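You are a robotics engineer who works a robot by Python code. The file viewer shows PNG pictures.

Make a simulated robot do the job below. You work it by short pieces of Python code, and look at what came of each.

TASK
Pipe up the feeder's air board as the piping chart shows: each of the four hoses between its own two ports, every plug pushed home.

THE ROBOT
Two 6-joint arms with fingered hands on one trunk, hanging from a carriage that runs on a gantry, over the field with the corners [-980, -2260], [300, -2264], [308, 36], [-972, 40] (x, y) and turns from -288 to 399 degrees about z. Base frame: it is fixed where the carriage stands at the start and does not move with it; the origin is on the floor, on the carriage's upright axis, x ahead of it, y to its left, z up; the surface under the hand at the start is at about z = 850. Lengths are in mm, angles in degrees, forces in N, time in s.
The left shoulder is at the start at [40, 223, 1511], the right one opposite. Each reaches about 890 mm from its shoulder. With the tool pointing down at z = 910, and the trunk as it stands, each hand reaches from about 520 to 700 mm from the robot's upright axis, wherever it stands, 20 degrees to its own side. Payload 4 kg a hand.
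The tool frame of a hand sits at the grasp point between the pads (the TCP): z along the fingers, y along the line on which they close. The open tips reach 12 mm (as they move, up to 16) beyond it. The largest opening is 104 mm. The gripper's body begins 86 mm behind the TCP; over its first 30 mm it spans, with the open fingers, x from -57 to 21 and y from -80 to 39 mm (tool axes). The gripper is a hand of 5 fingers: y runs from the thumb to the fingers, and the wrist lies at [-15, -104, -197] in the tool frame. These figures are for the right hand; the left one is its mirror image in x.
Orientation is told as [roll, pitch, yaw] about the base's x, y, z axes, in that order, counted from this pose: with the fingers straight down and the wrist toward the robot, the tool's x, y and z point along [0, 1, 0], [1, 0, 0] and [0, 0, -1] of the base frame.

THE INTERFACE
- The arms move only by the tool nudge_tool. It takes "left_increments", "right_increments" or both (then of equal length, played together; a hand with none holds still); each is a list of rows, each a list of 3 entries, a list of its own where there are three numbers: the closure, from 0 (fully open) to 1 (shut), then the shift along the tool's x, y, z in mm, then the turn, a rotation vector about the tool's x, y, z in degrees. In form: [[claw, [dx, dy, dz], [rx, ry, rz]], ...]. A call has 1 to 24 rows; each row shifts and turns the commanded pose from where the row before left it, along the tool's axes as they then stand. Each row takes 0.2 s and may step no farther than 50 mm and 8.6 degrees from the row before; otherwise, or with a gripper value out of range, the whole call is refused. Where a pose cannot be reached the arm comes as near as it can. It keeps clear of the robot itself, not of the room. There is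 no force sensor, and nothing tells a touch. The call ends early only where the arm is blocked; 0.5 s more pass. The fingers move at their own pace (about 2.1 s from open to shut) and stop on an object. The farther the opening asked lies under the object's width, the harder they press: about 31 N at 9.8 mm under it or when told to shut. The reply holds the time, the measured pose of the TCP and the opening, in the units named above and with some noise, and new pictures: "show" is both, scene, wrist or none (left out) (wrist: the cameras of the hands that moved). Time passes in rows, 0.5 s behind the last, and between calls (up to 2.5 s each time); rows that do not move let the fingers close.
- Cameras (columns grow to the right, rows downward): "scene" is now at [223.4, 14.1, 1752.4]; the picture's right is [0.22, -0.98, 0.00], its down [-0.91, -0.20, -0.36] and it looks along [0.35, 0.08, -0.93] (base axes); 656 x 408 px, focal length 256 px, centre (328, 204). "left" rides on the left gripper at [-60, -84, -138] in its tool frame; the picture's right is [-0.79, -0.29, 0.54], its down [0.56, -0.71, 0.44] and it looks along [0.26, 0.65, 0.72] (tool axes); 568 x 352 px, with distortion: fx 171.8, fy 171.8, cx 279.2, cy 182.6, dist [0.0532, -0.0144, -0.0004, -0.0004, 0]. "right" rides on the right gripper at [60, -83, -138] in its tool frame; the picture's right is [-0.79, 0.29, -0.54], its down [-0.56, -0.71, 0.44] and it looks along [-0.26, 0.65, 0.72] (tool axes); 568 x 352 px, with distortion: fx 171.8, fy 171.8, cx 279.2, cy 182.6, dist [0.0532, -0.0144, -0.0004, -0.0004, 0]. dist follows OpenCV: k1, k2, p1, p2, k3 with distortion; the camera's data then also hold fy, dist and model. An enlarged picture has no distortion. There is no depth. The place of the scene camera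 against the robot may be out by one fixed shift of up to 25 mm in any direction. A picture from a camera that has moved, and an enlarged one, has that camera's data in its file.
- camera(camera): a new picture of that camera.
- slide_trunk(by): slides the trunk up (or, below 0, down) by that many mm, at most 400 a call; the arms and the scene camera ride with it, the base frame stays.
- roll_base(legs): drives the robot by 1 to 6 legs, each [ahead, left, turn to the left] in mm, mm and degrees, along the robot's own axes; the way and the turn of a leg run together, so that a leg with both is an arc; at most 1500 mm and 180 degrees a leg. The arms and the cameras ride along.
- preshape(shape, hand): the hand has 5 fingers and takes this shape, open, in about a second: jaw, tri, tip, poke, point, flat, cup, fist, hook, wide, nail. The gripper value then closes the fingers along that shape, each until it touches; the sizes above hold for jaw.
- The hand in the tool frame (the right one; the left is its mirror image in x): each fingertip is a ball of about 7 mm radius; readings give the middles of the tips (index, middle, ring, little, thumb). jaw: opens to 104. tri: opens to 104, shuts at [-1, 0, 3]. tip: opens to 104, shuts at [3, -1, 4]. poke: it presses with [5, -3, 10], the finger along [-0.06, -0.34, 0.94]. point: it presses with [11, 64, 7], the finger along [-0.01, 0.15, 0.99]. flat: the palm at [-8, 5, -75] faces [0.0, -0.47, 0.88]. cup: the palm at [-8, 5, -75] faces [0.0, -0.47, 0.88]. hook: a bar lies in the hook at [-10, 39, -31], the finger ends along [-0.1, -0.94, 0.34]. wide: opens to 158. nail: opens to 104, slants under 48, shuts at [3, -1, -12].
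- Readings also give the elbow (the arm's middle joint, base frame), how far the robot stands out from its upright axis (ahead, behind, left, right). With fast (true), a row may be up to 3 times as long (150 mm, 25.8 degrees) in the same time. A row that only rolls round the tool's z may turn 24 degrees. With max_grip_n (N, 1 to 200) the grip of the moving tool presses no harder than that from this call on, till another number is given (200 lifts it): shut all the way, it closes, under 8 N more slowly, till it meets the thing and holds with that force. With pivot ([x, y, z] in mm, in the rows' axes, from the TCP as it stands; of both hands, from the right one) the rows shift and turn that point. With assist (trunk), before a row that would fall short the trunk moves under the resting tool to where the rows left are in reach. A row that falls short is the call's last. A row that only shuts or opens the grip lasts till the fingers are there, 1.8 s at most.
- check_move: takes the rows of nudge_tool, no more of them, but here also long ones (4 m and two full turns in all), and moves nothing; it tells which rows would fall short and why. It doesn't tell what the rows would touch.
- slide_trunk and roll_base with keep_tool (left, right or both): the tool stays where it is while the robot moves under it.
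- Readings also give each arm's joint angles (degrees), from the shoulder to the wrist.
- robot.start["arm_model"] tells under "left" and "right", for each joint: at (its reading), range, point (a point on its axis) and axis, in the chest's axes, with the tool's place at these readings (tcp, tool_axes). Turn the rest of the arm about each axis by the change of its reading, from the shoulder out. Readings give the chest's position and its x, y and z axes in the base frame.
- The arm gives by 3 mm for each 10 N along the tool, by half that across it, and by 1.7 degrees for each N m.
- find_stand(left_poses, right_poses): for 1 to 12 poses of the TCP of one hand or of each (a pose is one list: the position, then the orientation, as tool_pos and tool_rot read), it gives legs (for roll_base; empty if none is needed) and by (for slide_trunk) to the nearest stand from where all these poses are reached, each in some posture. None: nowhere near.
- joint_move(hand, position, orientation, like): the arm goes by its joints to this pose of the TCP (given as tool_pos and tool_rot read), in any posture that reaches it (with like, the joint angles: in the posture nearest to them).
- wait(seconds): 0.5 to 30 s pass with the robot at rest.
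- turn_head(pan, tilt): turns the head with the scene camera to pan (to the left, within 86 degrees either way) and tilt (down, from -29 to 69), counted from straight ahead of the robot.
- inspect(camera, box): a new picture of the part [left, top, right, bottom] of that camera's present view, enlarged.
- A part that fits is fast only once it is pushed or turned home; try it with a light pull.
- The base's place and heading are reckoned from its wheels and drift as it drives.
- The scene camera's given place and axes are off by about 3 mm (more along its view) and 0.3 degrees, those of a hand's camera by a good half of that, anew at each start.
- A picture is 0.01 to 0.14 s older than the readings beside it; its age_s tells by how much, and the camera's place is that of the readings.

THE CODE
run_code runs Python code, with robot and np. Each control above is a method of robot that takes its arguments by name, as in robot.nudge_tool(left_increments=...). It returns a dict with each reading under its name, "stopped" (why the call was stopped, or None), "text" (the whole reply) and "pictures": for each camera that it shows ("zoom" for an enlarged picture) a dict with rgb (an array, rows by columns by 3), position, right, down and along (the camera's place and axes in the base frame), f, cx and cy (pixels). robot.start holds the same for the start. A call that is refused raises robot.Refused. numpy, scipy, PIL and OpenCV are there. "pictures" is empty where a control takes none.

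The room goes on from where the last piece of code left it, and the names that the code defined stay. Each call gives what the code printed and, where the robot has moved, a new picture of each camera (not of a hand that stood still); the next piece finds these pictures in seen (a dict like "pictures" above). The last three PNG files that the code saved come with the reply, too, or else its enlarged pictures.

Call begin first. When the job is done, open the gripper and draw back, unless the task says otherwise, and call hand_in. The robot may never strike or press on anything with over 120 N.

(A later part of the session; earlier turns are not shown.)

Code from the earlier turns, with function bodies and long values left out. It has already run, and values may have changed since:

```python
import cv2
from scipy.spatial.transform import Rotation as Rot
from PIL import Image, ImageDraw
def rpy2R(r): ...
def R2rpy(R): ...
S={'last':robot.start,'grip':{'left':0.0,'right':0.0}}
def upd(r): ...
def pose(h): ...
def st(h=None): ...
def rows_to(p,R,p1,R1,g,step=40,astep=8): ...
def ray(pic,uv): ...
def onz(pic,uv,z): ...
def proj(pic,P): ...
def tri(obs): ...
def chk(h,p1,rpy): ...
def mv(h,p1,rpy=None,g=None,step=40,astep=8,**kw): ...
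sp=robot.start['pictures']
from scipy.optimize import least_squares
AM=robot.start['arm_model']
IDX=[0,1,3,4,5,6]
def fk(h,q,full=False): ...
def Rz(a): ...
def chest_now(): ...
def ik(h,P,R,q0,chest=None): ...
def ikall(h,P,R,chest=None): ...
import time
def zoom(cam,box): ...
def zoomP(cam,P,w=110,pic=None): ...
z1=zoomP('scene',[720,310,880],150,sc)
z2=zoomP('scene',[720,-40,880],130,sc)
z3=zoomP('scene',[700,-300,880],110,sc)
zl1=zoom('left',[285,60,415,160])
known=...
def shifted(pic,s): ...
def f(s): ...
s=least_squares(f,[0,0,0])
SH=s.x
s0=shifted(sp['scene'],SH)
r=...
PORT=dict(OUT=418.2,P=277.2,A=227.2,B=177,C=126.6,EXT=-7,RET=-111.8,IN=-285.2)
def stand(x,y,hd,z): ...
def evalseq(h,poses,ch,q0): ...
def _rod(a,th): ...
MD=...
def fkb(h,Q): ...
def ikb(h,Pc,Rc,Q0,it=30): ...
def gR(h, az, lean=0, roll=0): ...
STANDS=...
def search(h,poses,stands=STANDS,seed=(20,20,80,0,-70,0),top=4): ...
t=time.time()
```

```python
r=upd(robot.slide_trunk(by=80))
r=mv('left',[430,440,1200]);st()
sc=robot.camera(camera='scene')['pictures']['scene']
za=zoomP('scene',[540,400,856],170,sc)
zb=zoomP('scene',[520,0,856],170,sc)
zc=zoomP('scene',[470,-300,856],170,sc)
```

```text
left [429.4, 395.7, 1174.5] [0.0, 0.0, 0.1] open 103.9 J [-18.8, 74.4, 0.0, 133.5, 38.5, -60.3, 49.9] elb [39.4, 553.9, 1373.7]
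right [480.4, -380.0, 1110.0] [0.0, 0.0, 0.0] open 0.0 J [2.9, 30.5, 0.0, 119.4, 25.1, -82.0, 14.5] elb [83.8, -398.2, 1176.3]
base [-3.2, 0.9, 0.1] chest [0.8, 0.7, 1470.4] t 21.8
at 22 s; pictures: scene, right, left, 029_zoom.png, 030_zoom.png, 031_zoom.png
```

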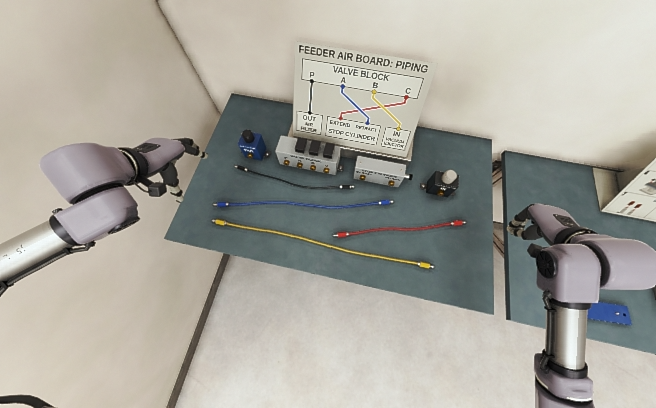

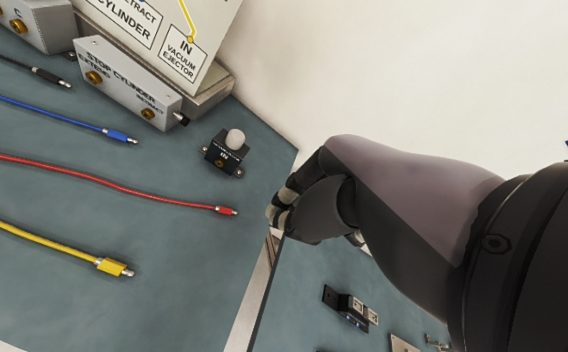

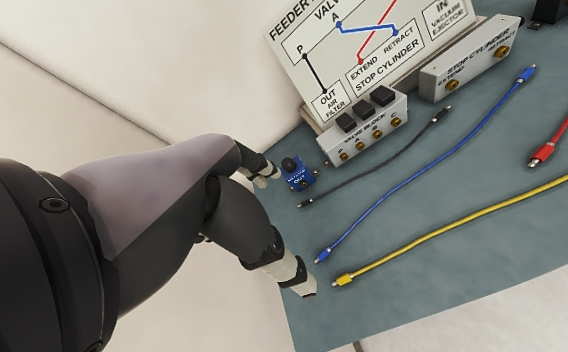

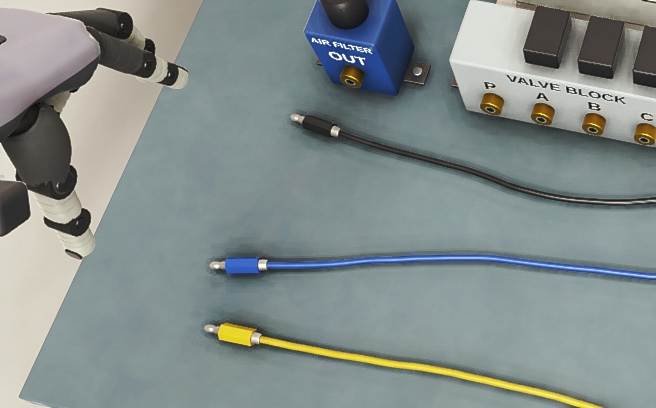

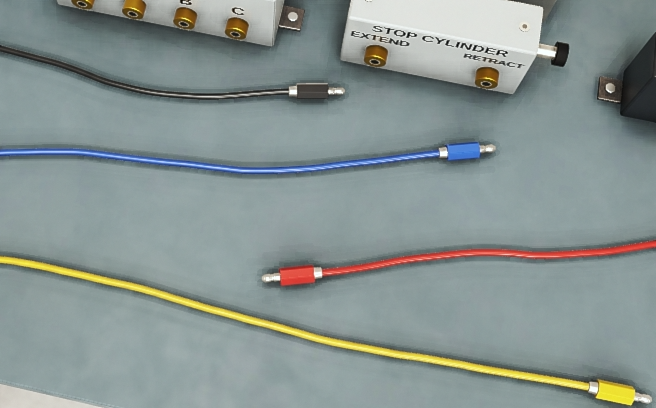

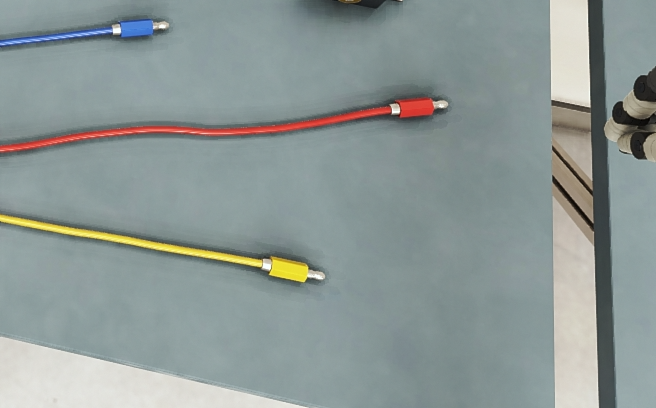

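```python
PL={}
for n,z,a,b in [('blkL',za,(290,117),(339,132.5)),('blueL',za,(209,266),(267,265)),('yelL',za,(203,327),(260,339)),('blkR',zb,(346,91.5),(289,91)),('blueR',zb,(496,148.5),(439,153)),('redL',zb,(262,278.5),(322,272.5)),('yelR',zc,(325,276.5),(262,264)),('redR',zc,(449,104),(390,110))]:
    A=onz(shifted(z,SH),a,856.5);B=onz(shifted(z,SH),b,856.5);d=A-B;L=np.linalg.norm(d);az=np.degrees(np.arctan2(d[1],d[0]))
    PL[n]=(A,az);print(n,A,B,round(L,1),round(az,1))
def dirv(az): return np.array([np.cos(np.radians(az)),np.sin(np.radians(az)),0])
for n,pt in [('blkL','OUT'),('blkR','P'),('blueL','A'),('blueR','RET'),('yelL','B'),('yelR','IN'),('redL','C'),('redR','EXT')]:
    A,az=PL[n];G=A-32*dirv(az)+[0,0,5]
    for h in (['left','right'] if n[-1]=='L' else ['left']):
        print(n,pt,h)
        search(h,[([645,PORT[pt],885],gR(h,0,15,0 if h=='left' else 20)),([590,PORT[pt],885],gR(h,0,15,0 if h=='left' else 20)),(G,gR(h,az,15,0))],top=3)
```

```text
blkL [626.18 475.09 856.5 ] [620.21 422.39 856.5 ] 53.0 83.5
blueL [461.15 493.87 856.5 ] [473.72 441.82 856.5 ] 53.5 103.6
yelL [404.37 476.97 856.5 ] [404.85 422.64 856.5 ] 54.3 90.5
blkR [639.62  13.12 856.5 ] [628.36  66.31 856.5 ] 54.4 -78.0
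blueR [ 612.28 -133.93  856.5 ] [596.3  -82.71 856.5 ] 53.7 -72.7
redL [443.68  53.01 856.5 ] [460.56   2.11 856.5 ] 53.6 108.4
yelR [ 412.51 -291.56  856.5 ] [ 411.4  -238.46  856.5 ] 53.1 -88.8
redR [ 590.84 -390.37  856.5 ] [ 573.56 -338.56  856.5 ] 54.6 -71.6
blkL OUT left
    [ 290. -250.   20. 1250.] 10.7 [[20, 24, 90, -6, -83, 71], [9, 33, 100, 2, -84, 77], [54, 15, 29, -25, -104, 143]]
    [ 100. -100.  -20. 1350.] 4.9 [[-18, 51, 92, 11, -80, 127], [-37, 63, 104, 16, -76, 145], [31, 37, 35, 9, -107, 167]]
    [ 290. -100.    0. 1450.] 4.5 [[-15, 23, 91, -18, -67, 109], [-25, 26, 97, -18, -66, 115], [16, 20, 54, -3, -104, 167]]
blkL OUT right
    [ 100.   30.   60. 1350.] 9.2 [[43, -8, 45, -24, -98, 162], [37, -13, 54, -29, -103, 163], [24, -11, 63, -44, -65, 85]]
    [   0.   30.   80. 1350.] 5.5 [[31, 24, 58, 2, -103, 162], [26, 20, 69, 0, -109, 166], [13, 22, 75, -15, -72, 92]]
    [   0.   30.   60. 1250.] 5.4 [[58, 1, 35, -19, -101, 154], [49, -4, 51, -23, -110, 155], [35, -2, 66, -31, -75, 73]]
blkR P left
    [ 200. -400.    0. 1450.] 48.2 [[12, 32, 50, -7, -48, 96], [-2, 36, 64, -2, -51, 101], [-8, 30, 85, 41, -39, 9]]
    [ 290. -550.   20. 1250.] 46.7 [[41, 32, 49, 2, -61, 59], [29, 39, 64, 11, -65, 62], [11, 43, 95, 60, -68, -1]]
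    [ 100. -250.  -20. 1450.] 44.0 [[-7, 37, 69, -3, -65, 120], [-20, 40, 81, -1, -66, 128], [-16, 28, 89, 14, -35, 45]]
blueL A left
    [ 290. -250.   20. 1350.] 9.2 [[5, -4, 97, -35, -76, 75], [-4, -1, 106, -32, -77, 75], [36, 25, 38, -7, -106, 158]]
    [ 290. -250.    0. 1450.] 5.9 [[-15, 17, 93, -24, -69, 108], [-25, 19, 100, -24, -68, 112], [16, 39, 29, 18, -89, 166]]
    [ 200. -250.   20. 1250.] 5.5 [[23, -9, 90, -38, -86, 70], [15, -7, 102, -37, -89, 66], [56, 21, 23, -17, -109, 157]]
blueL A right
    [-100.   30.   60. 1350.] 12.2 [[36, 20, 52, -5, -94, 144], [27, 17, 69, -5, -103, 148], [28, -4, 60, -26, -55, 61]]
    [   0.   30.   60. 1450.] 11.6 [[22, 11, 59, -9, -89, 153], [15, 7, 71, -13, -94, 155], [22, -11, 47, -45, -41, 80]]
    [-100. -100.   80. 1350.] 10.3 [[33, 34, 46, 9, -93, 154], [23, 33, 65, 11, -103, 162], [35, 12, 47, -21, -54, 76]]
blueR RET left
    [   0. -550.  -20. 1450.] 43.9 [[18, 25, 48, -17, -65, 115], [5, 27, 66, -14, -71, 117], [-3, 41, 63, 45, -28, 24]]
    [ 100. -550.  -20. 1550.] 42.5 [[6, 21, 46, -23, -54, 127], [-6, 21, 60, -22, -58, 130], [-9, 34, 55, 58, -14, 6]]
    [ 100. -550.  -20. 1450.] 38.4 [[-5, 28, 77, -12, -74, 121], [-16, 29, 88, -12, -76, 125], [-28, 45, 81, 27, -18, 53]]
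yelL B left
    [ 290. -400.    0. 1350.] 23.8 [[-22, 45, 106, 1, -77, 115], [-40, 57, 113, 3, -72, 133], [12, 54, 26, 24, -81, 143]]
    [ 290. -400.   20. 1250.] 19.5 [[15, 13, 102, -17, -90, 70], [5, 20, 112, -11, -93, 75], [44, 39, 30, -11, -95, 133]]
    [ 200. -400.    0. 1250.] 17.6 [[0, 42, 104, 4, -93, 100], [-20, 61, 116, 16, -87, 121], [25, 56, 33, 15, -97, 141]]
yelL B right
    [-100.   30.   60. 1450.] 13.7 [[32, 21, 37, -3, -77, 146], [20, 19, 59, -3, -87, 150], [25, -9, 43, -49, -47, 95]]
    [-100.   30.   60. 1350.] 9.9 [[27, 25, 64, 2, -98, 144], [18, 23, 79, 1, -105, 149], [21, -12, 68, -42, -63, 77]]
    [-100. -100.   80. 1450.] 9.5 [[32, 32, 28, 8, -74, 154], [16, 31, 55, 12, -87, 162], [38, 4, 20, -45, -45, 112]]
yelR IN left
    [   0. -550.  -20. 1450.] 29.4 [[22, 8, 52, -33, -75, 121], [11, 7, 68, -33, -80, 120], [-37, 30, 102, 13, -26, 43]]
    [-100. -550.  -20. 1350.] 28.4 [[42, 11, 36, -32, -77, 115], [29, 10, 60, -31, -87, 112], [-29, 46, 110, 23, -39, 51]]
    [ 100. -550.  -20. 1550.] 26.0 [[9, 5, 50, -39, -66, 133], [-1, 3, 62, -40, -68, 132], [-37, 19, 74, -43, 4, 88]]
redL C left
    [ 290. -550.   40. 1350.] 0.0 [[39, -3, 46, -28, -53, 67], [30, 1, 62, -22, -59, 61], [34, -5, 50, -29, -115, 162]]
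    [ 290. -550.   60. 1250.] -4.6 [[63, -21, 14, -37, -47, 69], [48, -20, 45, -31, -59, 53], [52, -23, 30, -41, -114, 159]]
    [ 290. -400.   40. 1450.] -10.2 [[22, -14, 51, -47, -47, 82], [13, -12, 66, -42, -49, 74], [18, -17, 53, -36, -107, 172]]
redL C right
    [-100.   30.   60. 1450.] 21.6 [[22, 25, 50, 3, -81, 145], [12, 23, 68, 3, -88, 150], [-40, 34, 95, -11, -24, 85]]
    [-100.   30.   40. 1350.] 19.3 [[45, 5, 41, -18, -86, 135], [33, 2, 61, -20, -96, 134], [-16, 23, 113, 14, -57, 38]]
    [   0.   30.   40. 1450.] 17.9 [[27, -1, 52, -22, -83, 141], [18, -5, 66, -26, -87, 141], [-26, 7, 105, 2, -40, 31]]
redR EXT left
    [   0. -550.  -20. 1350.] 38.2 [[12, 41, 62, 1, -72, 107], [-5, 48, 79, 8, -76, 116], [-4, 15, 102, -1, -62, 50]]
    [-100. -550.  -20. 1250.] 32.7 [[45, 38, 35, -11, -69, 93], [24, 44, 63, 2, -82, 98], [16, 20, 96, 6, -75, 45]]
    [-100. -400.  -40. 1350.] 32.4 [[1, 50, 65, 12, -79, 125], [-19, 58, 83, 22, -81, 140], [1, 22, 92, -5, -64, 70]]
at 22 s; pictures: none, as the robot has not moved
```

```python
# chart and block heights
print('chart bottom-left',tri([(zl1,(94,203)),(shifted(z1,SH),(390,140))]))
print('chart OUT box corner',tri([(zl1,(98.5,160)),(shifted(z1,SH),(405,118))]),tri([(zl1,(41.5,74)),(shifted(z1,SH),(409,20))]))
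print('coil corner',tri([(zl1,(158,170)),(shifted(z1,SH),(396,194))]),'valve top',tri([(zl1,(96,273)),(shifted(z1,SH),(306,211))]))
print('chart top',tri([(shifted(sp['scene'],SH),(297,54)),(shifted(sc,SH),(295,42))]))
A,az=PL['blkR'];G=A-32*dirv(az)+[0,0,5]
ST=np.array([(x,y,hd,z) for x in (0,100,200) for y in (0,-100,-200,-300) for hd in (-20,0,20) for z in (1350,1450,1550)],float)
M,QS=search('left',[([648,277,890],gR('left',0)),([560,277,900],gR('left',0)),([560,150,900],gR('left',-40)),(G+[0,0,100],gR('left',az)),(G,gR('left',az))],ST,top=14)
```

```text
chart bottom-left (array([778.28, 281.43, 907.66]), array([4.4, 4.4]))
chart OUT box corner (array([775.78, 262.86, 938.61]), array([2.32, 2.32])) (array([813.88, 262.32, 999.42]), array([2.01, 2.01]))
coil corner (array([690.27, 242.5 , 960.58]), array([1.14, 1.14])) valve top (array([676.64, 310.94, 936.81]), array([0.26, 0.26]))
chart top (array([ 916.34,  275.11, 1173.66]), array([0.89, 0.89]))
    [ 100. -300.  -20. 1450.] 35.9 [[7, 39, 51, 3, -69, 100], [-20, 48, 79, 14, -74, 115], [-30, 41, 97, -3, -62, 94], [-22, 42, 107, 9, -56, 55], [-15, 28, 87, 2, -43, 45]]
    [ 200. -300.    0. 1450.] 31.4 [[14, 22, 60, -16, -72, 89], [-5, 29, 82, -8, -79, 94], [-18, 19, 101, -14, -63, 64], [-9, 12, 111, 1, -66, 17], [-8, 8, 92, -2, -48, 17]]
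    [ 200. -300.  -20. 1550.] 31.2 [[-4, 33, 46, -2, -55, 110], [-26, 36, 68, 2, -59, 120], [-35, 27, 83, -21, -45, 102], [-32, 29, 99, -8, -40, 58], [-21, 20, 73, -17, -23, 58]]
    [ 200. -200.  -20. 1550.] 30.8 [[-7, 26, 62, -10, -68, 115], [-24, 27, 80, -8, -72, 122], [-30, 14, 89, -31, -53, 96], [-25, 11, 102, -17, -48, 47], [-18, 8, 76, -28, -30, 57]]
    [   0. -300.  -20. 1350.] 28.9 [[34, 39, 33, -6, -72, 88], [-1, 52, 74, 16, -86, 102], [-16, 51, 100, 12, -75, 86], [-1, 46, 103, 21, -70, 44], [1, 34, 88, 13, -58, 37]]
    [ 100. -200.  -20. 1450.] 27.5 [[5, 31, 66, -5, -82, 105], [-16, 37, 89, 2, -88, 115], [-21, 23, 102, -16, -72, 84], [-11, 19, 109, -5, -68, 41], [-9, 14, 89, -11, -50, 43]]
    [   0. -100.  -20. 1450.] 24.5 [[32, 19, 34, -21, -75, 106], [9, 21, 70, -15, -91, 106], [2, 8, 84, -27, -75, 75], [12, 4, 86, -16, -67, 34], [13, 3, 66, -21, -49, 42]]
    [ 100. -300.    0. 1350.] 24.3 [[34, 21, 50, -20, -79, 82], [14, 28, 79, -10, -91, 83], [1, 19, 102, -10, -80, 53], [13, 11, 106, 3, -83, 14], [9, 8, 93, 0, -65, 13]]
    [ 100. -200.  -20. 1550.] 23.6 [[20, 24, 26, -17, -56, 111], [-6, 26, 62, -9, -70, 114], [-15, 16, 78, -25, -55, 89], [-9, 14, 89, -11, -50, 43], [-2, 10, 61, -21, -30, 50]]
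    [ 100. -100.  -20. 1550.] 22.3 [[16, 16, 40, -22, -68, 115], [-4, 16, 68, -19, -78, 115], [-10, 4, 78, -37, -60, 88], [-3, -1, 86, -24, -52, 42], [2, 0, 58, -36, -33, 58]]
    [ 200. -200.  -20. 1450.] 21.8 [[-18, 36, 89, 1, -86, 116], [-37, 41, 104, 4, -86, 129], [-38, 20, 112, -22, -69, 91], [-28, 16, 122, -11, -66, 45], [-25, 11, 102, -17, -48, 47]]
    [ 100. -100.  -20. 1450.] 18.7 [[7, 20, 71, -15, -90, 107], [-10, 22, 92, -13, -96, 111], [-14, 5, 100, -31, -76, 77], [-3, -1, 105, -21, -70, 33], [-3, -1, 86, -24, -52, 42]]
    [ 200. -300.    0. 1350.] 18.3 [[12, 28, 81, -9, -90, 84], [-9, 40, 101, 2, -94, 96], [-19, 28, 119, -6, -80, 65], [-5, 16, 126, 5, -85, 20], [-9, 12, 111, 1, -66, 17]]
    [ 100. -200.  -20. 1350.] 17.0 [[-1, 41, 87, 6, -98, 106], [-28, 58, 109, 22, -97, 130], [-25, 35, 120, -6, -89, 87], [-8, 27, 124, 2, -86, 44], [-11, 19, 109, -5, -68, 41]]
at 22 s; pictures: none, as the robot has not moved
```

```python
def goto(x,y,hd,**kw):
    bx,by,bh=S['last']['robot x, y, heading']
    d=Rz(-bh)@np.array([x-bx,y-by,0]);dh=hd-bh
    legs=[]
    if np.hypot(*d[:2])>3: legs.append([float(d[0]),float(d[1]),0])
    if abs(dh)>0.5: legs.append([0,0,float(dh)])
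    r=upd(robot.roll_base(legs=legs,**kw));st();return r
def qnow(h): return np.array(S['last'][h+'_joint angles'])[IDX]
def plan(h,poses,q0=None,n=6,verbose=True):
    c,C=chest_now();Q=(qnow(h) if q0 is None else np.array(q0,float))[None];p,R=pose(h);worst=999
    for P1,R1 in poses:
        P1=np.array(P1,float);rv=Rot.from_matrix(R.T@R1).as_rotvec();mm=999
        for s in np.linspace(0,1,n+1)[1:]:
            Q,e,m,Pn=ikb(h,(C.T@(p+(P1-p)*s-c))[None],(C.T@R@Rot.from_rotvec(rv*s).as_matrix())[None],Q,it=15);mm=min(mm,m[0])
        if verbose: print('  plan',P1,Q[0].round(0),'margin',round(mm,1),'elbow',(C@Pn[0,2]+c).round(0),'wrist',(C@Pn[0,4]+c).round(0))
        worst=min(worst,mm);p,R=P1,R1
    return worst
r=mv('left',[470,360,1150],[0,0,0],g=0.68);st('left')
r=goto(130,-230,-15)
A,az=PL['blkR'];G=A-32*dirv(az)+[0,0,5]
plan('left',[(G+[-20,0,120],gR('left',az)),(G,gR('left',az)),(G+[0,0,40],gR('left',az)),([560,150,900],gR('left',-40)),([590,277,890],gR('left',0)),([648,277,890],gR('left',0))])
```

```text
left [469.8, 362.5, 1150.1] [-0.1, 0.0, 0.2] open 40.1 J [5.0, 30.0, 0.0, 126.1, 25.1, -90.3, 17.4] elb [95.2, 395.6, 1177.6]
base [-3.2, 1.0, 0.1] chest [0.6, 0.9, 1470.6] t 25.6
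left [681.0, -4.4, 1149.1] [-0.1, -0.1, -14.6] open 32.5 J [5.1, 29.8, 0.0, 126.0, 24.9, -90.4, 17.2] elb [329.7, 122.8, 1176.9]
right [499.3, -723.0, 1109.5] [0.0, 0.0, -14.9] open 0.0 J [2.7, 30.6, 0.0, 119.5, 25.1, -81.9, 14.6] elb [114.1, -638.9, 1176.5]
base [132.5, -231.9, -14.8] chest [133.1, -231.6, 1471.4] t 28.6
  plan [612.99  44.43 981.5 ] [-16.  18. 114.  -4. -66.  37.] margin 18.6 elbow [ 198.   90. 1148.] wrist [ 508.   37. 1179.]
  plan [632.99  44.43 861.5 ] [-10.  12.  87. -10. -45.  37.] margin 34.3 elbow [ 222.   48. 1134.] wrist [ 528.   37. 1059.]
  plan [632.99  44.43 901.5 ] [-11.  13.  96.  -8. -52.  36.] margin 35.0 elbow [ 215.   60. 1137.] wrist [ 528.   37. 1099.]
  plan [560. 150. 900.] [-21.  21.  98. -18. -66.  81.] margin 37.4 elbow [ 175.  115. 1161.] wrist [ 481.   80. 1097.]
  plan [590. 277. 890.] [ -6.  31.  75.  -5. -79. 107.] margin 35.6 elbow [ 272.  144. 1174.] wrist [ 575.  173. 1087.]
  plan [648. 277. 890.] [  7.  28.  61.  -9. -76. 102.] margin 36.0 elbow [ 335.  113. 1174.] wrist [ 633.  173. 1087.]
at 29 s; pictures: scene, right, left
```

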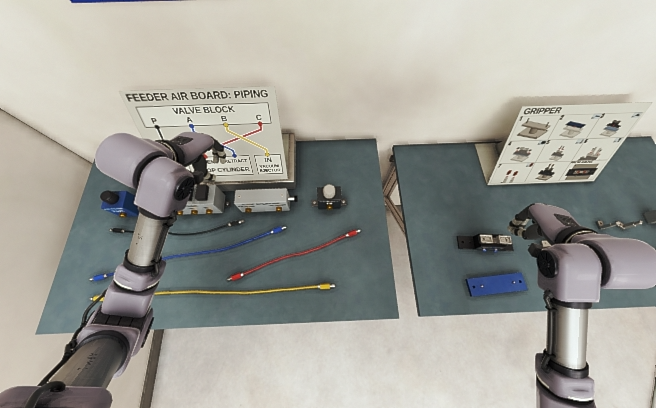

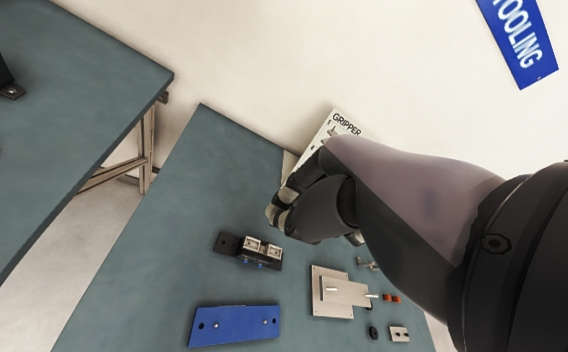

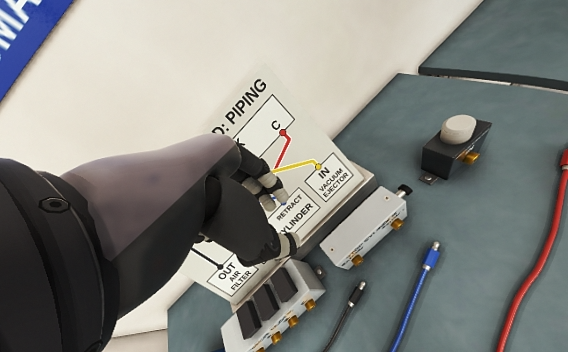

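```python
r=mv('left',G+[-15,0,75],gR('left',az));st('left')
CAM={'left':(np.array([-60,-84,-138.]),np.array([[-0.79,-0.29,0.54],[0.56,-0.71,0.44],[0.26,0.65,0.72]])),'right':(np.array([60,-83,-138.]),np.array([[-0.79,0.29,-0.54],[-0.56,-0.71,0.44],[-0.26,0.65,0.72]]))}
def lookposes(h,cam,T,top=5,seed=None):
    c,C=chest_now();off,ax=CAM[h];out=[]
    d=np.array(T,float)-cam;d/=np.linalg.norm(d)
    for u,v in [(0,-0.45),(-0.5,-0.3),(-0.8,0),(-0.5,0.3),(0,-0.7),(-0.6,-0.6)]:
        if h=='left': u=-u
        b=ax[2]+u*ax[0]+v*ax[1];b/=np.linalg.norm(b)
        Rb=Rot.align_vectors([d],[b])[0].as_matrix()
        for a in range(0,360,15):
            R=Rot.from_rotvec(d*np.radians(a)).as_matrix()@Rb;P=np.array(cam,float)-R@off
            out.append((P,R,(u,v)))
    Pc=np.array([C.T@(o[0]-c) for o in out]);Rc=np.array([C.T@o[1] for o in out])
    Q,e,m,Pn=ikb(h,Pc,Rc,np.tile(qnow(h) if seed is None else seed,(len(out),1)),it=40)
    res=[]
    for i in np.argsort(-m)[:top]:
        print(len(res),out[i][0].round(0),R2rpy(out[i][1]).round(0),out[i][2],Q[i].round(0),round(m[i]),'elb',(C@Pn[i,2]+c).round(0),'wr',(C@Pn[i,4]+c).round(0));res.append((out[i][0],out[i][1],Q[i]))
    return res
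for cam in ([430,-220,1050],[450,-300,1080]):
    print(cam);L=lookposes('right',np.array(cam,float),[650,200,880])
pic=robot.camera(camera='left')['pictures']['left']
zz=zoomP('left',A-27*dirv(az),150,pic)
```

```text
left [618.1, 46.6, 938.2] [0.0, 0.1, 11.8] open 32.5 J [-15.0, 15.5, 0.0, 105.3, -6.2, -58.8, 36.7] elb [197.9, 80.6, 1142.7]
base [132.5, -231.9, -14.8] chest [133.3, -231.4, 1471.4] t 32.4
[430, -220, 1050]
0 [ 560. -126.  988.] [ 56. -32.   5.] (-0.5, 0.3) [ -7. -23.  82.  63. -58. -59.] -98 elb [ 143. -325. 1153.] wr [ 416. -374.  991.]
1 [ 552. -129.  971.] [ 64. -20.  -3.] (-0.5, 0.3) [ -9. -23.  82.  60. -53. -46.] -102 elb [ 131. -322. 1154.] wr [ 398. -372.  981.]
2 [ 563. -120. 1005.] [ 45. -43.  17.] (-0.5, 0.3) [ -5. -23.  83.  64. -64. -71.] -103 elb [ 150. -328. 1153.] wr [ 431. -379. 1003.]
3 [ 541. -129.  955.] [ 69.  -7. -10.] (-0.5, 0.3) [-12. -23.  83.  55. -50. -31.] -117 elb [ 116. -318. 1155.] wr [ 376. -374.  974.]
4 [ 562. -113. 1022.] [ 28. -52.  35.] (-0.5, 0.3) [ -5. -23.  85.  62. -70. -82.] -119 elb [ 154. -329. 1153.] wr [ 440. -388. 1017.]
[450, -300, 1080]
0 [ 570. -192. 1021.] [ 53. -35.  14.] (-0.5, 0.3) [ -1. -23.  88.  65. -68. -52.] -11 elb [ 171. -333. 1154.] wr [ 468. -397. 1045.]
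1 [ 564. -197. 1004.] [ 62. -23.   5.] (-0.5, 0.3) [ -4. -23.  88.  61. -64. -39.] -15 elb [ 159. -330. 1153.] wr [ 450. -397. 1034.]
2 [ 572. -186. 1038.] [ 41. -46.  28.] (-0.5, 0.3) [  0. -23.  88.  66. -73. -64.] -17 elb [ 181. -336. 1155.] wr [ 481. -400. 1058.]
3 [ 554. -199.  988.] [ 67. -10.  -2.] (-0.5, 0.3) [ -6. -23.  89.  56. -60. -24.] -27 elb [ 144. -326. 1153.] wr [ 429. -400. 1025.]
4 [ 568. -178. 1055.] [ 22. -53.  47.] (-0.5, 0.3) [  1. -23.  90.  66. -79. -76.] -31 elb [ 186. -337. 1155.] wr [ 489. -406. 1072.]
at 33 s; pictures: scene, left, 038_zoom.png
```

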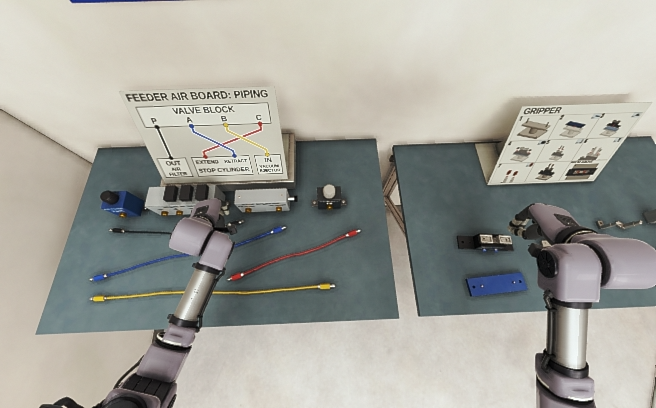

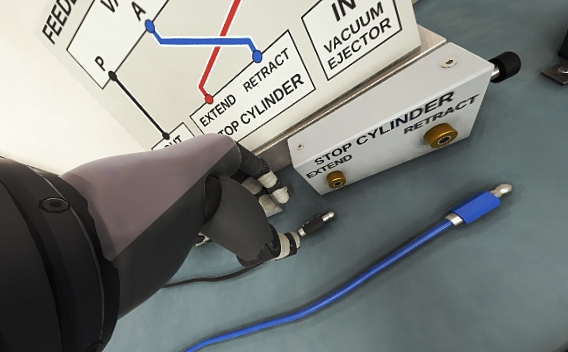

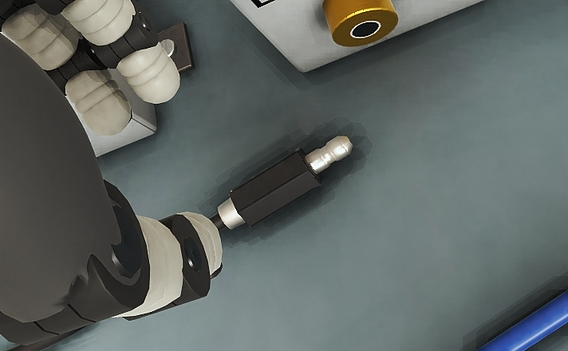

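```python
def projN(pic,P):
    q=np.asarray(P,float)-pic['position']
    x,y,z=q@pic['right'],q@pic['down'],q@pic['along']; x=x/z;y=y/z
    if 'dist' in pic and pic['dist'] is not None and np.any(pic['dist']):
        k1,k2,p1,p2,k3=pic['dist']; r2=x*x+y*y; k=1+k1*r2+k2*r2*r2+k3*r2**3
        x,y=x*k+2*p1*x*y+p2*(r2+2*x*x),y*k+p1*(r2+2*y*y)+2*p2*x*y
    return np.stack([pic['cx']+pic['f']*x,pic['cy']+pic['f']*y],-1)
def topview(pic,cx,cy,half=45,z=856.5,res=0.125,name='top.png',grid=10):
    n=int(2*half/res);ii,jj=np.mgrid[0:n,0:n]
    X=cx+half-ii*res;Y=cy+half-jj*res
    uv=projN(pic,np.stack([X,Y,np.full_like(X,z,dtype=float)],-1)).astype(np.float32)
    im=cv2.remap(np.ascontiguousarray(pic['rgb']),uv[...,0],uv[...,1],cv2.INTER_CUBIC)
    for x in np.arange(np.ceil((cx-half)/grid)*grid,cx+half,grid):
        i=int(round((cx+half-x)/res));cv2.line(im,(0,i),(n,i),(0,255,0),1);cv2.putText(im,str(int(x)),(2,i-2),0,0.45,(255,255,0),1)
    for y in np.arange(np.ceil((cy-half)/grid)*grid,cy+half,grid):
        j=int(round((cy+half-y)/res));cv2.line(im,(j,0),(j,n),(0,255,0),1);cv2.putText(im,str(int(y)),(j+2,12),0,0.45,(255,255,0),1)
    Image.fromarray(im).save(name)
A=onz(zz,(352,144),856.5);B=onz(zz,(222,216),856.5);d=A-B;print(A,B,np.linalg.norm(d),np.degrees(np.arctan2(d[1],d[0])))
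print('EXT',onz(zz,(365,29),885.2))
topview(zz,635,35)
zz1=zz
```

```text
[638.01  14.84 856.5 ] [628.4   68.28 856.5 ] 54.29389258434714 -79.80794629944141
EXT [661.3   -6.62 885.2 ]
at 33 s; pictures: top.png
```

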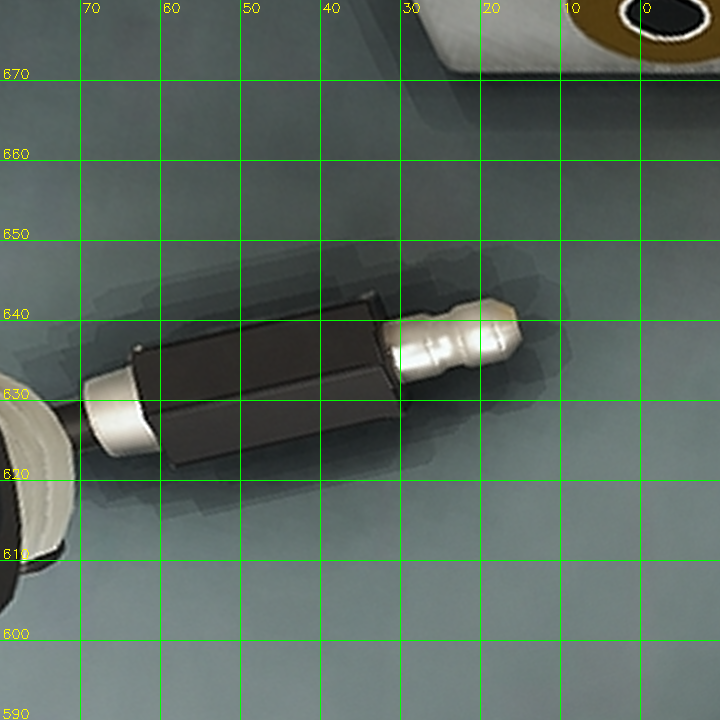

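```python
A=np.array([638.6,14.9,856.5]);az=-79.0
G=A-31.5*dirv(az)
def fine(h,P,R,n=2,tol=0.5,step=20):
    r=mv(h,P,R,step=step)
    for i in range(n):
        p,Rm=pose(h)
        if np.linalg.norm(p-P)<tol: break
        r=mv(h,P,R)
    return r
r=mv('left',[G[0],G[1],885],gR('left',az),g=0.72,step=20);st('left')
r=mv('left',[G[0],G[1],865],gR('left',az),step=8);st('left');print(r['left_fingertips'])
zz=zoomP('left',G,130)
```

```text
left [632.1, 44.7, 884.9] [0.2, 0.2, 11.3] open 28.6 J [-10.9, 13.0, 0.0, 92.1, -8.0, -49.4, 35.7] elb [216.3, 57.8, 1133.7]
base [132.5, -231.9, -14.8] chest [133.0, -231.5, 1471.4] t 36.0
left [634.0, 46.1, 864.5] [-0.3, -0.1, 10.7] open 28.6 J [-10.2, 12.6, 0.0, 87.7, -8.3, -44.9, 35.8] elb [222.2, 51.0, 1134.5]
base [132.5, -231.9, -14.8] chest [133.1, -231.4, 1471.4] t 37.1
[[-7.3, 20.6, 3.7], [9.8, 21.6, 3.6], [25.9, -7.4, -54.9], [42.7, -9.9, -61.2], [0.1, -22.1, 3.6]]
at 37 s; pictures: scene, left, 043_zoom.png
```

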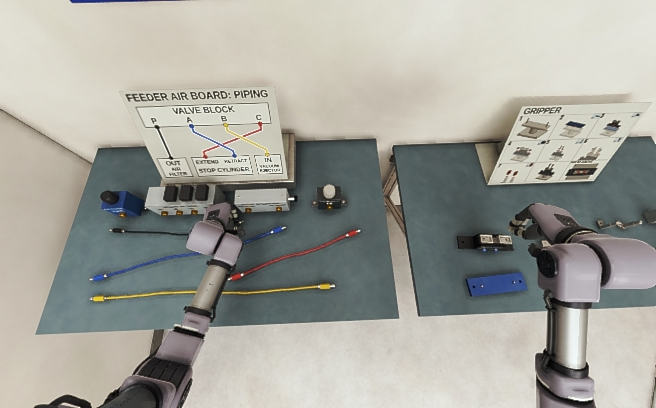

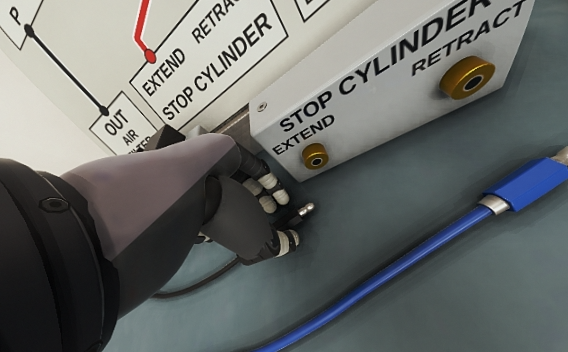

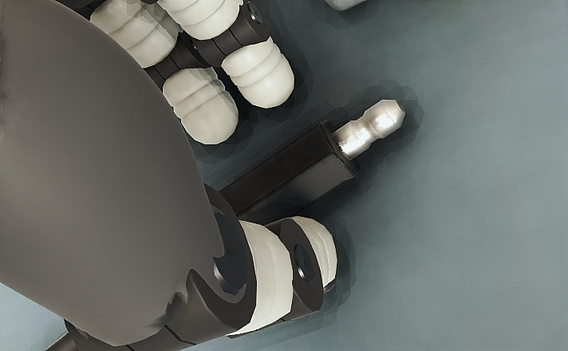

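```python
print(tri([(zz,(401,107)),(zz1,(352,144))]),onz(zz,(401,107),856.5))
def dmove(h,d,n=1,rv=(0,0,0),g=None,**kw):
    p,R=pose(h)
    if g is not None: S['grip'][h]=g
    dl=(R.T@np.array(d,float)/n).tolist();rl=(R.T@np.array(rv,float)/n).tolist()
    return upd(robot.nudge_tool(**{h+'_increments':[[S['grip'][h],dl,rl]]*n},**kw))
def grip(h,g,n=2,**kw):
    S['grip'][h]=g
    r=upd(robot.nudge_tool(**{h+'_increments':[[g,[0,0,0],[0,0,0]]]*n},**kw));print('open',r[h+'_opening'],r[h+'_fingertips'][:2],r[h+'_fingertips'][4]);return r
r=dmove('left',[-0.8,0,-2]);print(r['left_tool_pos'],r['left_fingertips'])
for i in range(3):
    r=dmove('left',[0,0,-1]);print(r['left_tool_pos'],r['left_tool_rot'],r['left_fingertips'])
```

```text
(array([637.17,  14.2 , 858.86]), array([0.2, 0.2])) [638.54  14.74 856.5 ]
[632.4, 45.9, 861.7] [[-7.3, 20.6, 3.7], [9.8, 21.6, 3.6], [25.9, -7.4, -54.9], [42.7, -9.9, -61.2], [0.1, -22.1, 3.6]]
[632.7, 45.9, 861.5] [-0.3, -0.2, 10.7] [[-7.3, 20.6, 3.7], [9.8, 21.6, 3.6], [25.9, -7.4, -54.9], [42.7, -9.9, -61.2], [0.1, -22.1, 3.6]]
[632.5, 45.9, 861.4] [-0.3, -0.1, 10.7] [[-7.7, 22.0, 4.5], [9.8, 21.6, 3.6], [25.9, -7.4, -54.9], [42.7, -9.9, -61.2], [0.1, -22.1, 3.6]]
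[633.7, 45.6, 862.1] [-0.3, -0.1, 10.7] [[-7.7, 22.0, 4.5], [9.8, 21.6, 3.6], [25.9, -7.4, -54.9], [42.7, -9.9, -61.2], [0.5, -22.0, 3.0]]
at 42 s; pictures: scene
```

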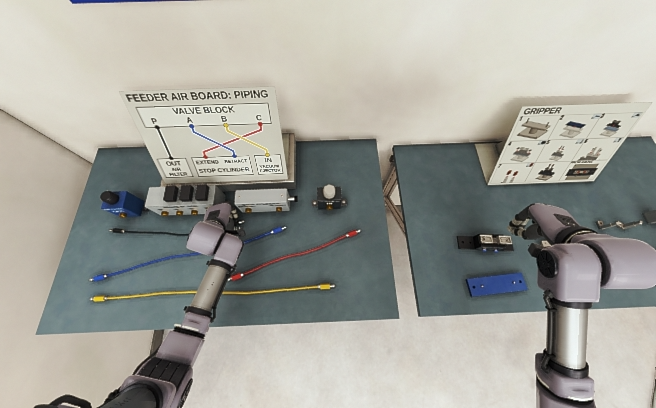

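```python
r=dmove('left',[0,0,2.8]);print(r['left_tool_pos'])
r=grip('left',1.0,n=3);st('left')
zz=zoomP('left',G,130)
r=dmove('left',[0,0,20],n=3);st('left');print(r['left_fingertips'])
zz2=zoomP('left',pose('left')[0]+[0,0,-5],130)
```

```text
[631.8, 45.7, 862.6]
open 6.7 [[-5.8, 9.4, 3.2], [10.3, 10.4, 3.7]] [0.8, -7.5, 1.1]
left [634.1, 45.3, 866.9] [-0.3, -0.5, 10.7] open 6.7 J [-10.4, 12.6, 0.0, 87.9, -8.5, -44.8, 36.0] elb [218.0, 56.4, 1135.8]
base [132.5, -231.9, -14.8] chest [133.4, -231.3, 1471.4] t 46.7
left [631.9, 46.1, 882.5] [-0.3, -0.2, 10.7] open 6.2 J [-11.2, 13.4, 0.0, 92.1, -7.3, -48.3, 35.5] elb [215.1, 58.4, 1134.9]
base [132.5, -231.9, -14.8] chest [133.1, -231.5, 1471.4] t 48.1
[[-6.7, 9.2, 2.2], [10.0, 10.0, 3.8], [27.1, -4.7, -64.6], [43.4, -7.2, -70.0], [0.1, -6.9, 1.2]]
at 48 s; pictures: scene, left, 053_zoom.png, 056_zoom.png
```

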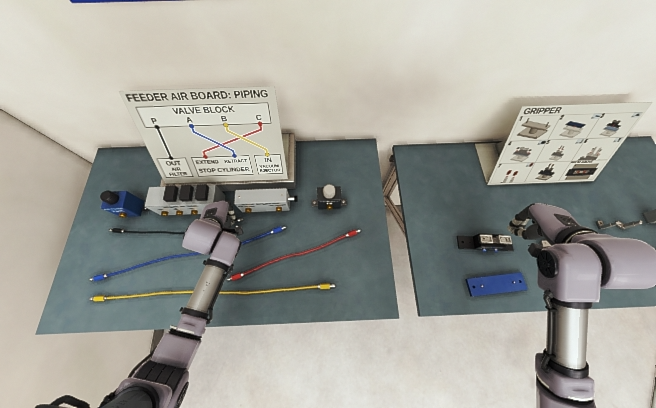

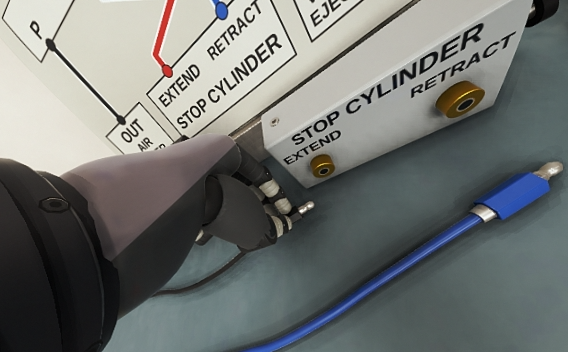

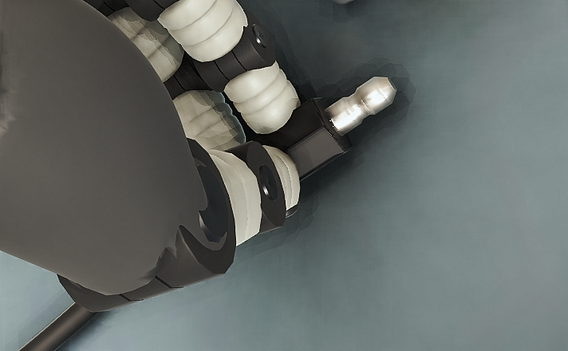

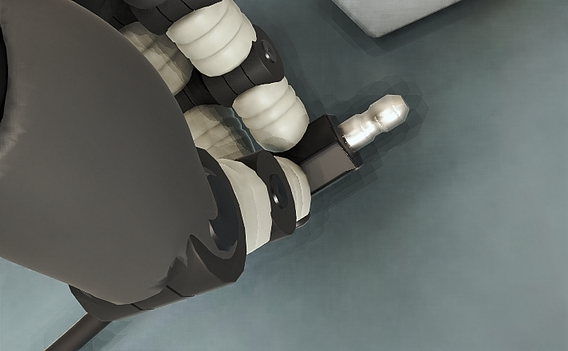

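```python
r=dmove('left',[0,0,-15.5],n=3);st('left')
r=grip('left',0.74,n=2);st('left')
zz=zoomP('left',G,130)
```

```text
left [632.6, 46.8, 866.7] [-0.3, -0.2, 10.7] open 5.5 J [-10.4, 12.7, 0.0, 88.5, -8.1, -45.5, 35.8] elb [215.9, 53.0, 1136.9]
base [132.5, -231.9, -14.8] chest [133.1, -231.4, 1471.5] t 51.2
open 27.3 [[-6.7, 20.4, 4.2], [10.3, 19.4, 3.9]] [0.2, -22.2, 2.8]
left [633.3, 46.8, 867.9] [-0.3, -0.2, 10.7] open 27.3 J [-10.4, 12.7, 0.0, 88.4, -8.2, -45.4, 35.8] elb [220.1, 54.1, 1135.3]
base [132.5, -231.9, -14.8] chest [133.1, -231.5, 1471.4] t 52.9
at 53 s; pictures: scene, left, 061_zoom.png
```

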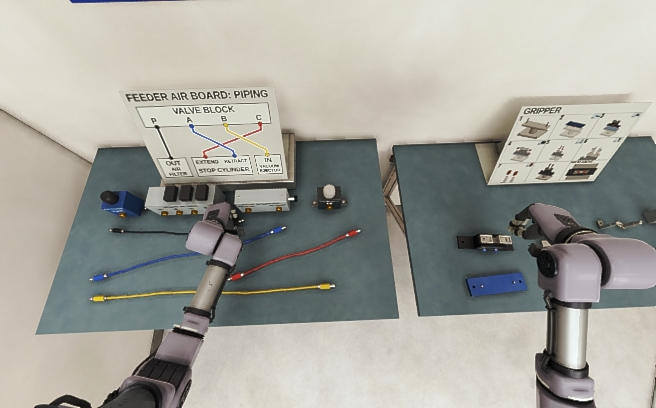

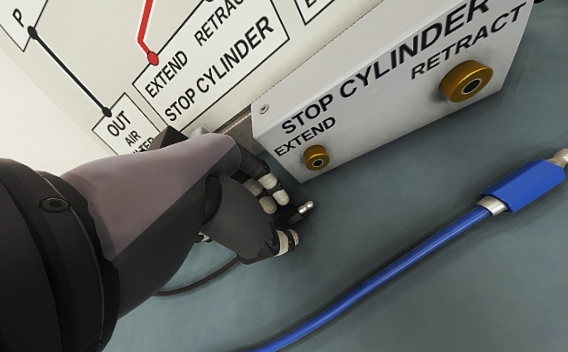

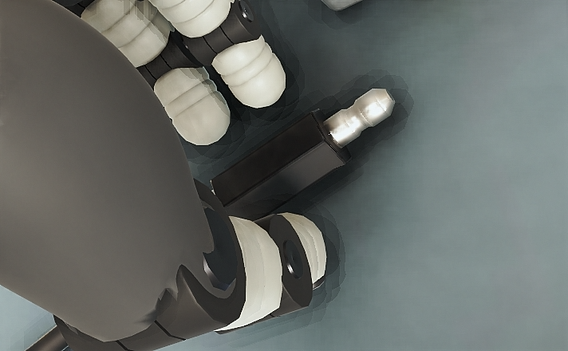

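```python
A=onz(zz,(393,96),856.5);B=onz(zz,(335,130),856.5);print(A,B)
G=A-31*dirv(-78.5)
r=mv('left',[G[0]+0.5,G[1],863.5],gR('left',-78.5,0,-2));st('left')
p,R=pose('left')
r=dmove('left',[0,0,860.0-p[2]]);st('left')
for g in (0.80,0.85,0.88,0.91):
    r=grip('left',g,n=1,max_grip_n=15);print(g,r['left_tool_pos'],r['left_tool_rot'])
zz=zoomP('left',G,130)
```

```text
[641.87  15.98 856.5 ] [639.43  31.47 856.5 ]
left [635.8, 46.2, 863.5] [0.1, -2.0, 11.6] open 27.5 J [-10.3, 11.7, 0.0, 86.5, -12.0, -42.7, 38.5] elb [215.7, 48.1, 1134.8]
base [132.5, -231.9, -14.8] chest [133.1, -231.4, 1471.5] t 55.8
left [636.3, 44.7, 862.6] [0.1, -2.0, 11.5] open 28.1 J [-10.2, 11.8, 0.0, 86.3, -11.8, -42.6, 38.3] elb [221.4, 48.8, 1133.6]
base [132.4, -231.9, -14.8] chest [133.2, -231.2, 1471.6] t 56.4
open 20.9 [[-7.0, 14.9, 2.5], [10.0, 14.6, 2.9]] [-1.9, -11.3, 0.9]
0.8 [636.4, 45.0, 861.5] [0.2, -2.1, 11.5]
open 20.3 [[-7.0, 14.9, 2.5], [10.1, 14.7, 2.9]] [-0.1, -11.8, 0.8]
0.85 [636.6, 45.0, 861.7] [0.2, -2.1, 11.5]
open 20.0 [[-7.0, 14.9, 2.5], [10.1, 14.7, 2.9]] [-0.6, -13.1, 0.8]
0.88 [636.7, 45.0, 861.7] [0.2, -2.1, 11.5]
open 19.9 [[-7.0, 14.9, 2.5], [10.1, 14.7, 2.9]] [-0.6, -13.1, 0.8]
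0.91 [636.7, 45.0, 861.7] [0.1, -2.3, 11.5]
at 60 s; pictures: scene, left, 070_zoom.png
```

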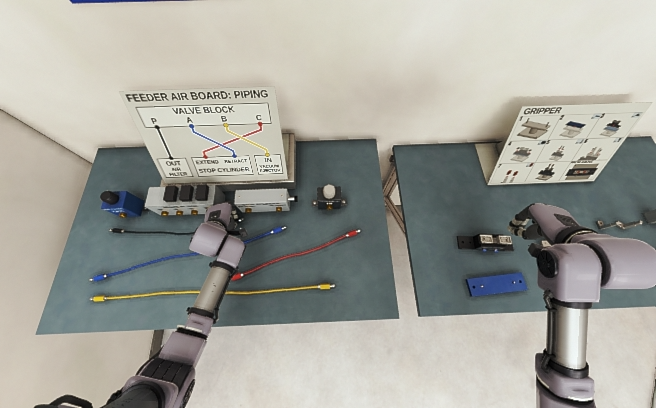

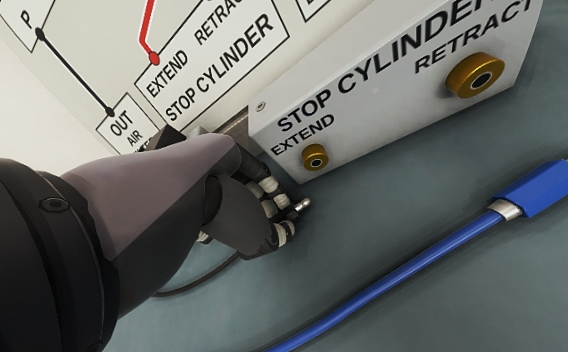

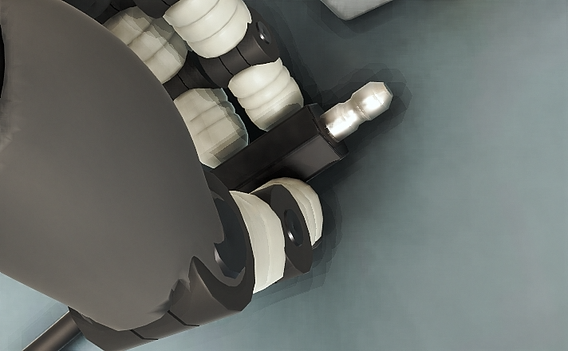

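```python
r=grip('left',1.0,n=2,max_grip_n=15);print(r['left_tool_pos'])
r=dmove('left',[0,0,24],n=4);st('left');print(r['left_fingertips'])
zz=zoomP('left',pose('left')[0]+[0,0,-5],130)
```

```text
open 19.9 [[-7.3, 14.4, 3.4], [10.1, 14.7, 2.9]] [-0.6, -13.1, 0.8]
[636.8, 45.0, 861.7]
left [634.6, 44.3, 882.9] [0.2, -2.1, 11.5] open 6.7 J [-11.3, 12.4, 0.0, 91.2, -10.8, -46.4, 37.7] elb [213.7, 53.5, 1135.2]
base [132.5, -231.9, -14.8] chest [133.1, -231.5, 1471.4] t 63.8
[[-6.2, 10.2, 4.1], [9.5, 10.4, 4.1], [25.9, -7.7, -55.0], [42.1, -10.6, -62.2], [-0.9, -11.6, 2.6]]
at 64 s; pictures: scene, left, 075_zoom.png
```

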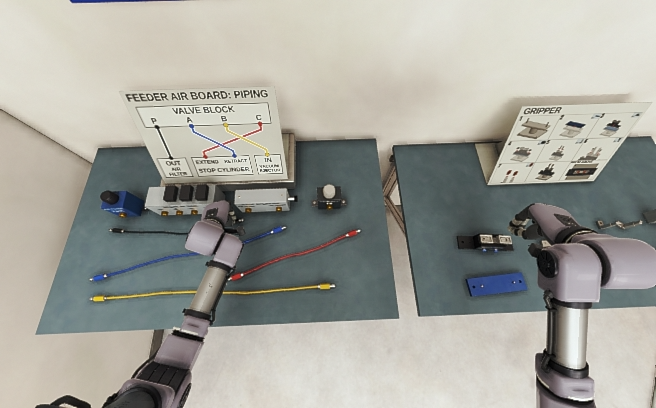

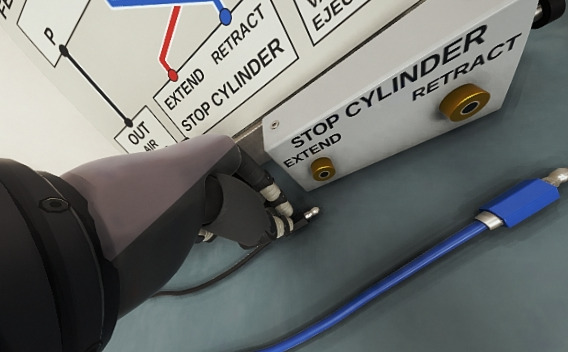

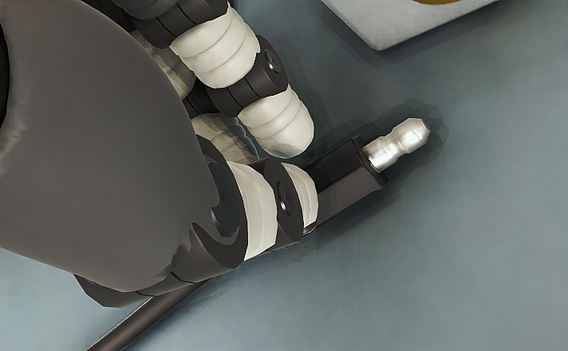

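```python
r=dmove('left',[-15,0,50],n=3,g=0.7)
r=upd(robot.preshape(shape='nail',hand='left'));print(r['left_fingertips'],r['left_opening'])
for g in (0.5,0.6,0.7,0.75,0.8,0.85,0.9,1.0):
    r=grip('left',g,n=2,max_grip_n=200);print(g)
    if g in (0.75,0.9): zz=zoomP('left',pose('left')[0]+[0,0,10],130)
st('left')
```

```text
[[-10.9, 56.8, 3.8], [10.1, -4.1, -42.1], [26.7, -7.3, -55.8], [42.1, -10.6, -62.2], [1.4, -57.8, 2.3]] 96.9
open 52.0 [[-8.6, 28.5, -9.0], [9.8, -4.5, -47.6]] [-0.8, -31.4, -10.1]
0.5
open 41.9 [[-7.9, 28.6, -11.7], [9.8, -4.5, -47.6]] [-0.6, -28.9, -12.7]
0.6
open 30.5 [[-7.8, 21.9, -12.4], [9.8, -4.5, -47.6]] [-1.0, -23.2, -13.6]
0.7
open 24.7 [[-7.2, 18.5, -11.1], [9.8, -4.5, -47.6]] [-1.2, -20.2, -12.6]
0.75
open 20.8 [[-7.5, 17.6, -11.4], [9.8, -4.5, -47.6]] [-1.1, -18.9, -13.1]
0.8
open 15.6 [[-7.3, 14.6, -12.7], [9.8, -4.5, -47.6]] [0.3, -16.3, -13.1]
0.85
open 10.2 [[-6.9, 10.7, -11.8], [9.8, -4.5, -47.6]] [-1.1, -13.0, -13.2]
0.9
open 0.2 [[-5.9, -3.2, -15.4], [10.0, -4.3, -51.5]] [3.0, 1.3, -18.3]
1.0
left [620.2, 46.4, 933.1] [0.1, -2.1, 11.6] open 0.2 J [-15.4, 14.7, 0.0, 104.0, -8.5, -55.3, 37.4] elb [194.8, 74.0, 1143.1]
base [132.5, -231.9, -14.8] chest [133.1, -231.5, 1471.4] t 79.0
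at 79 s; pictures: scene, left, 084_zoom.png, 089_zoom.png
```

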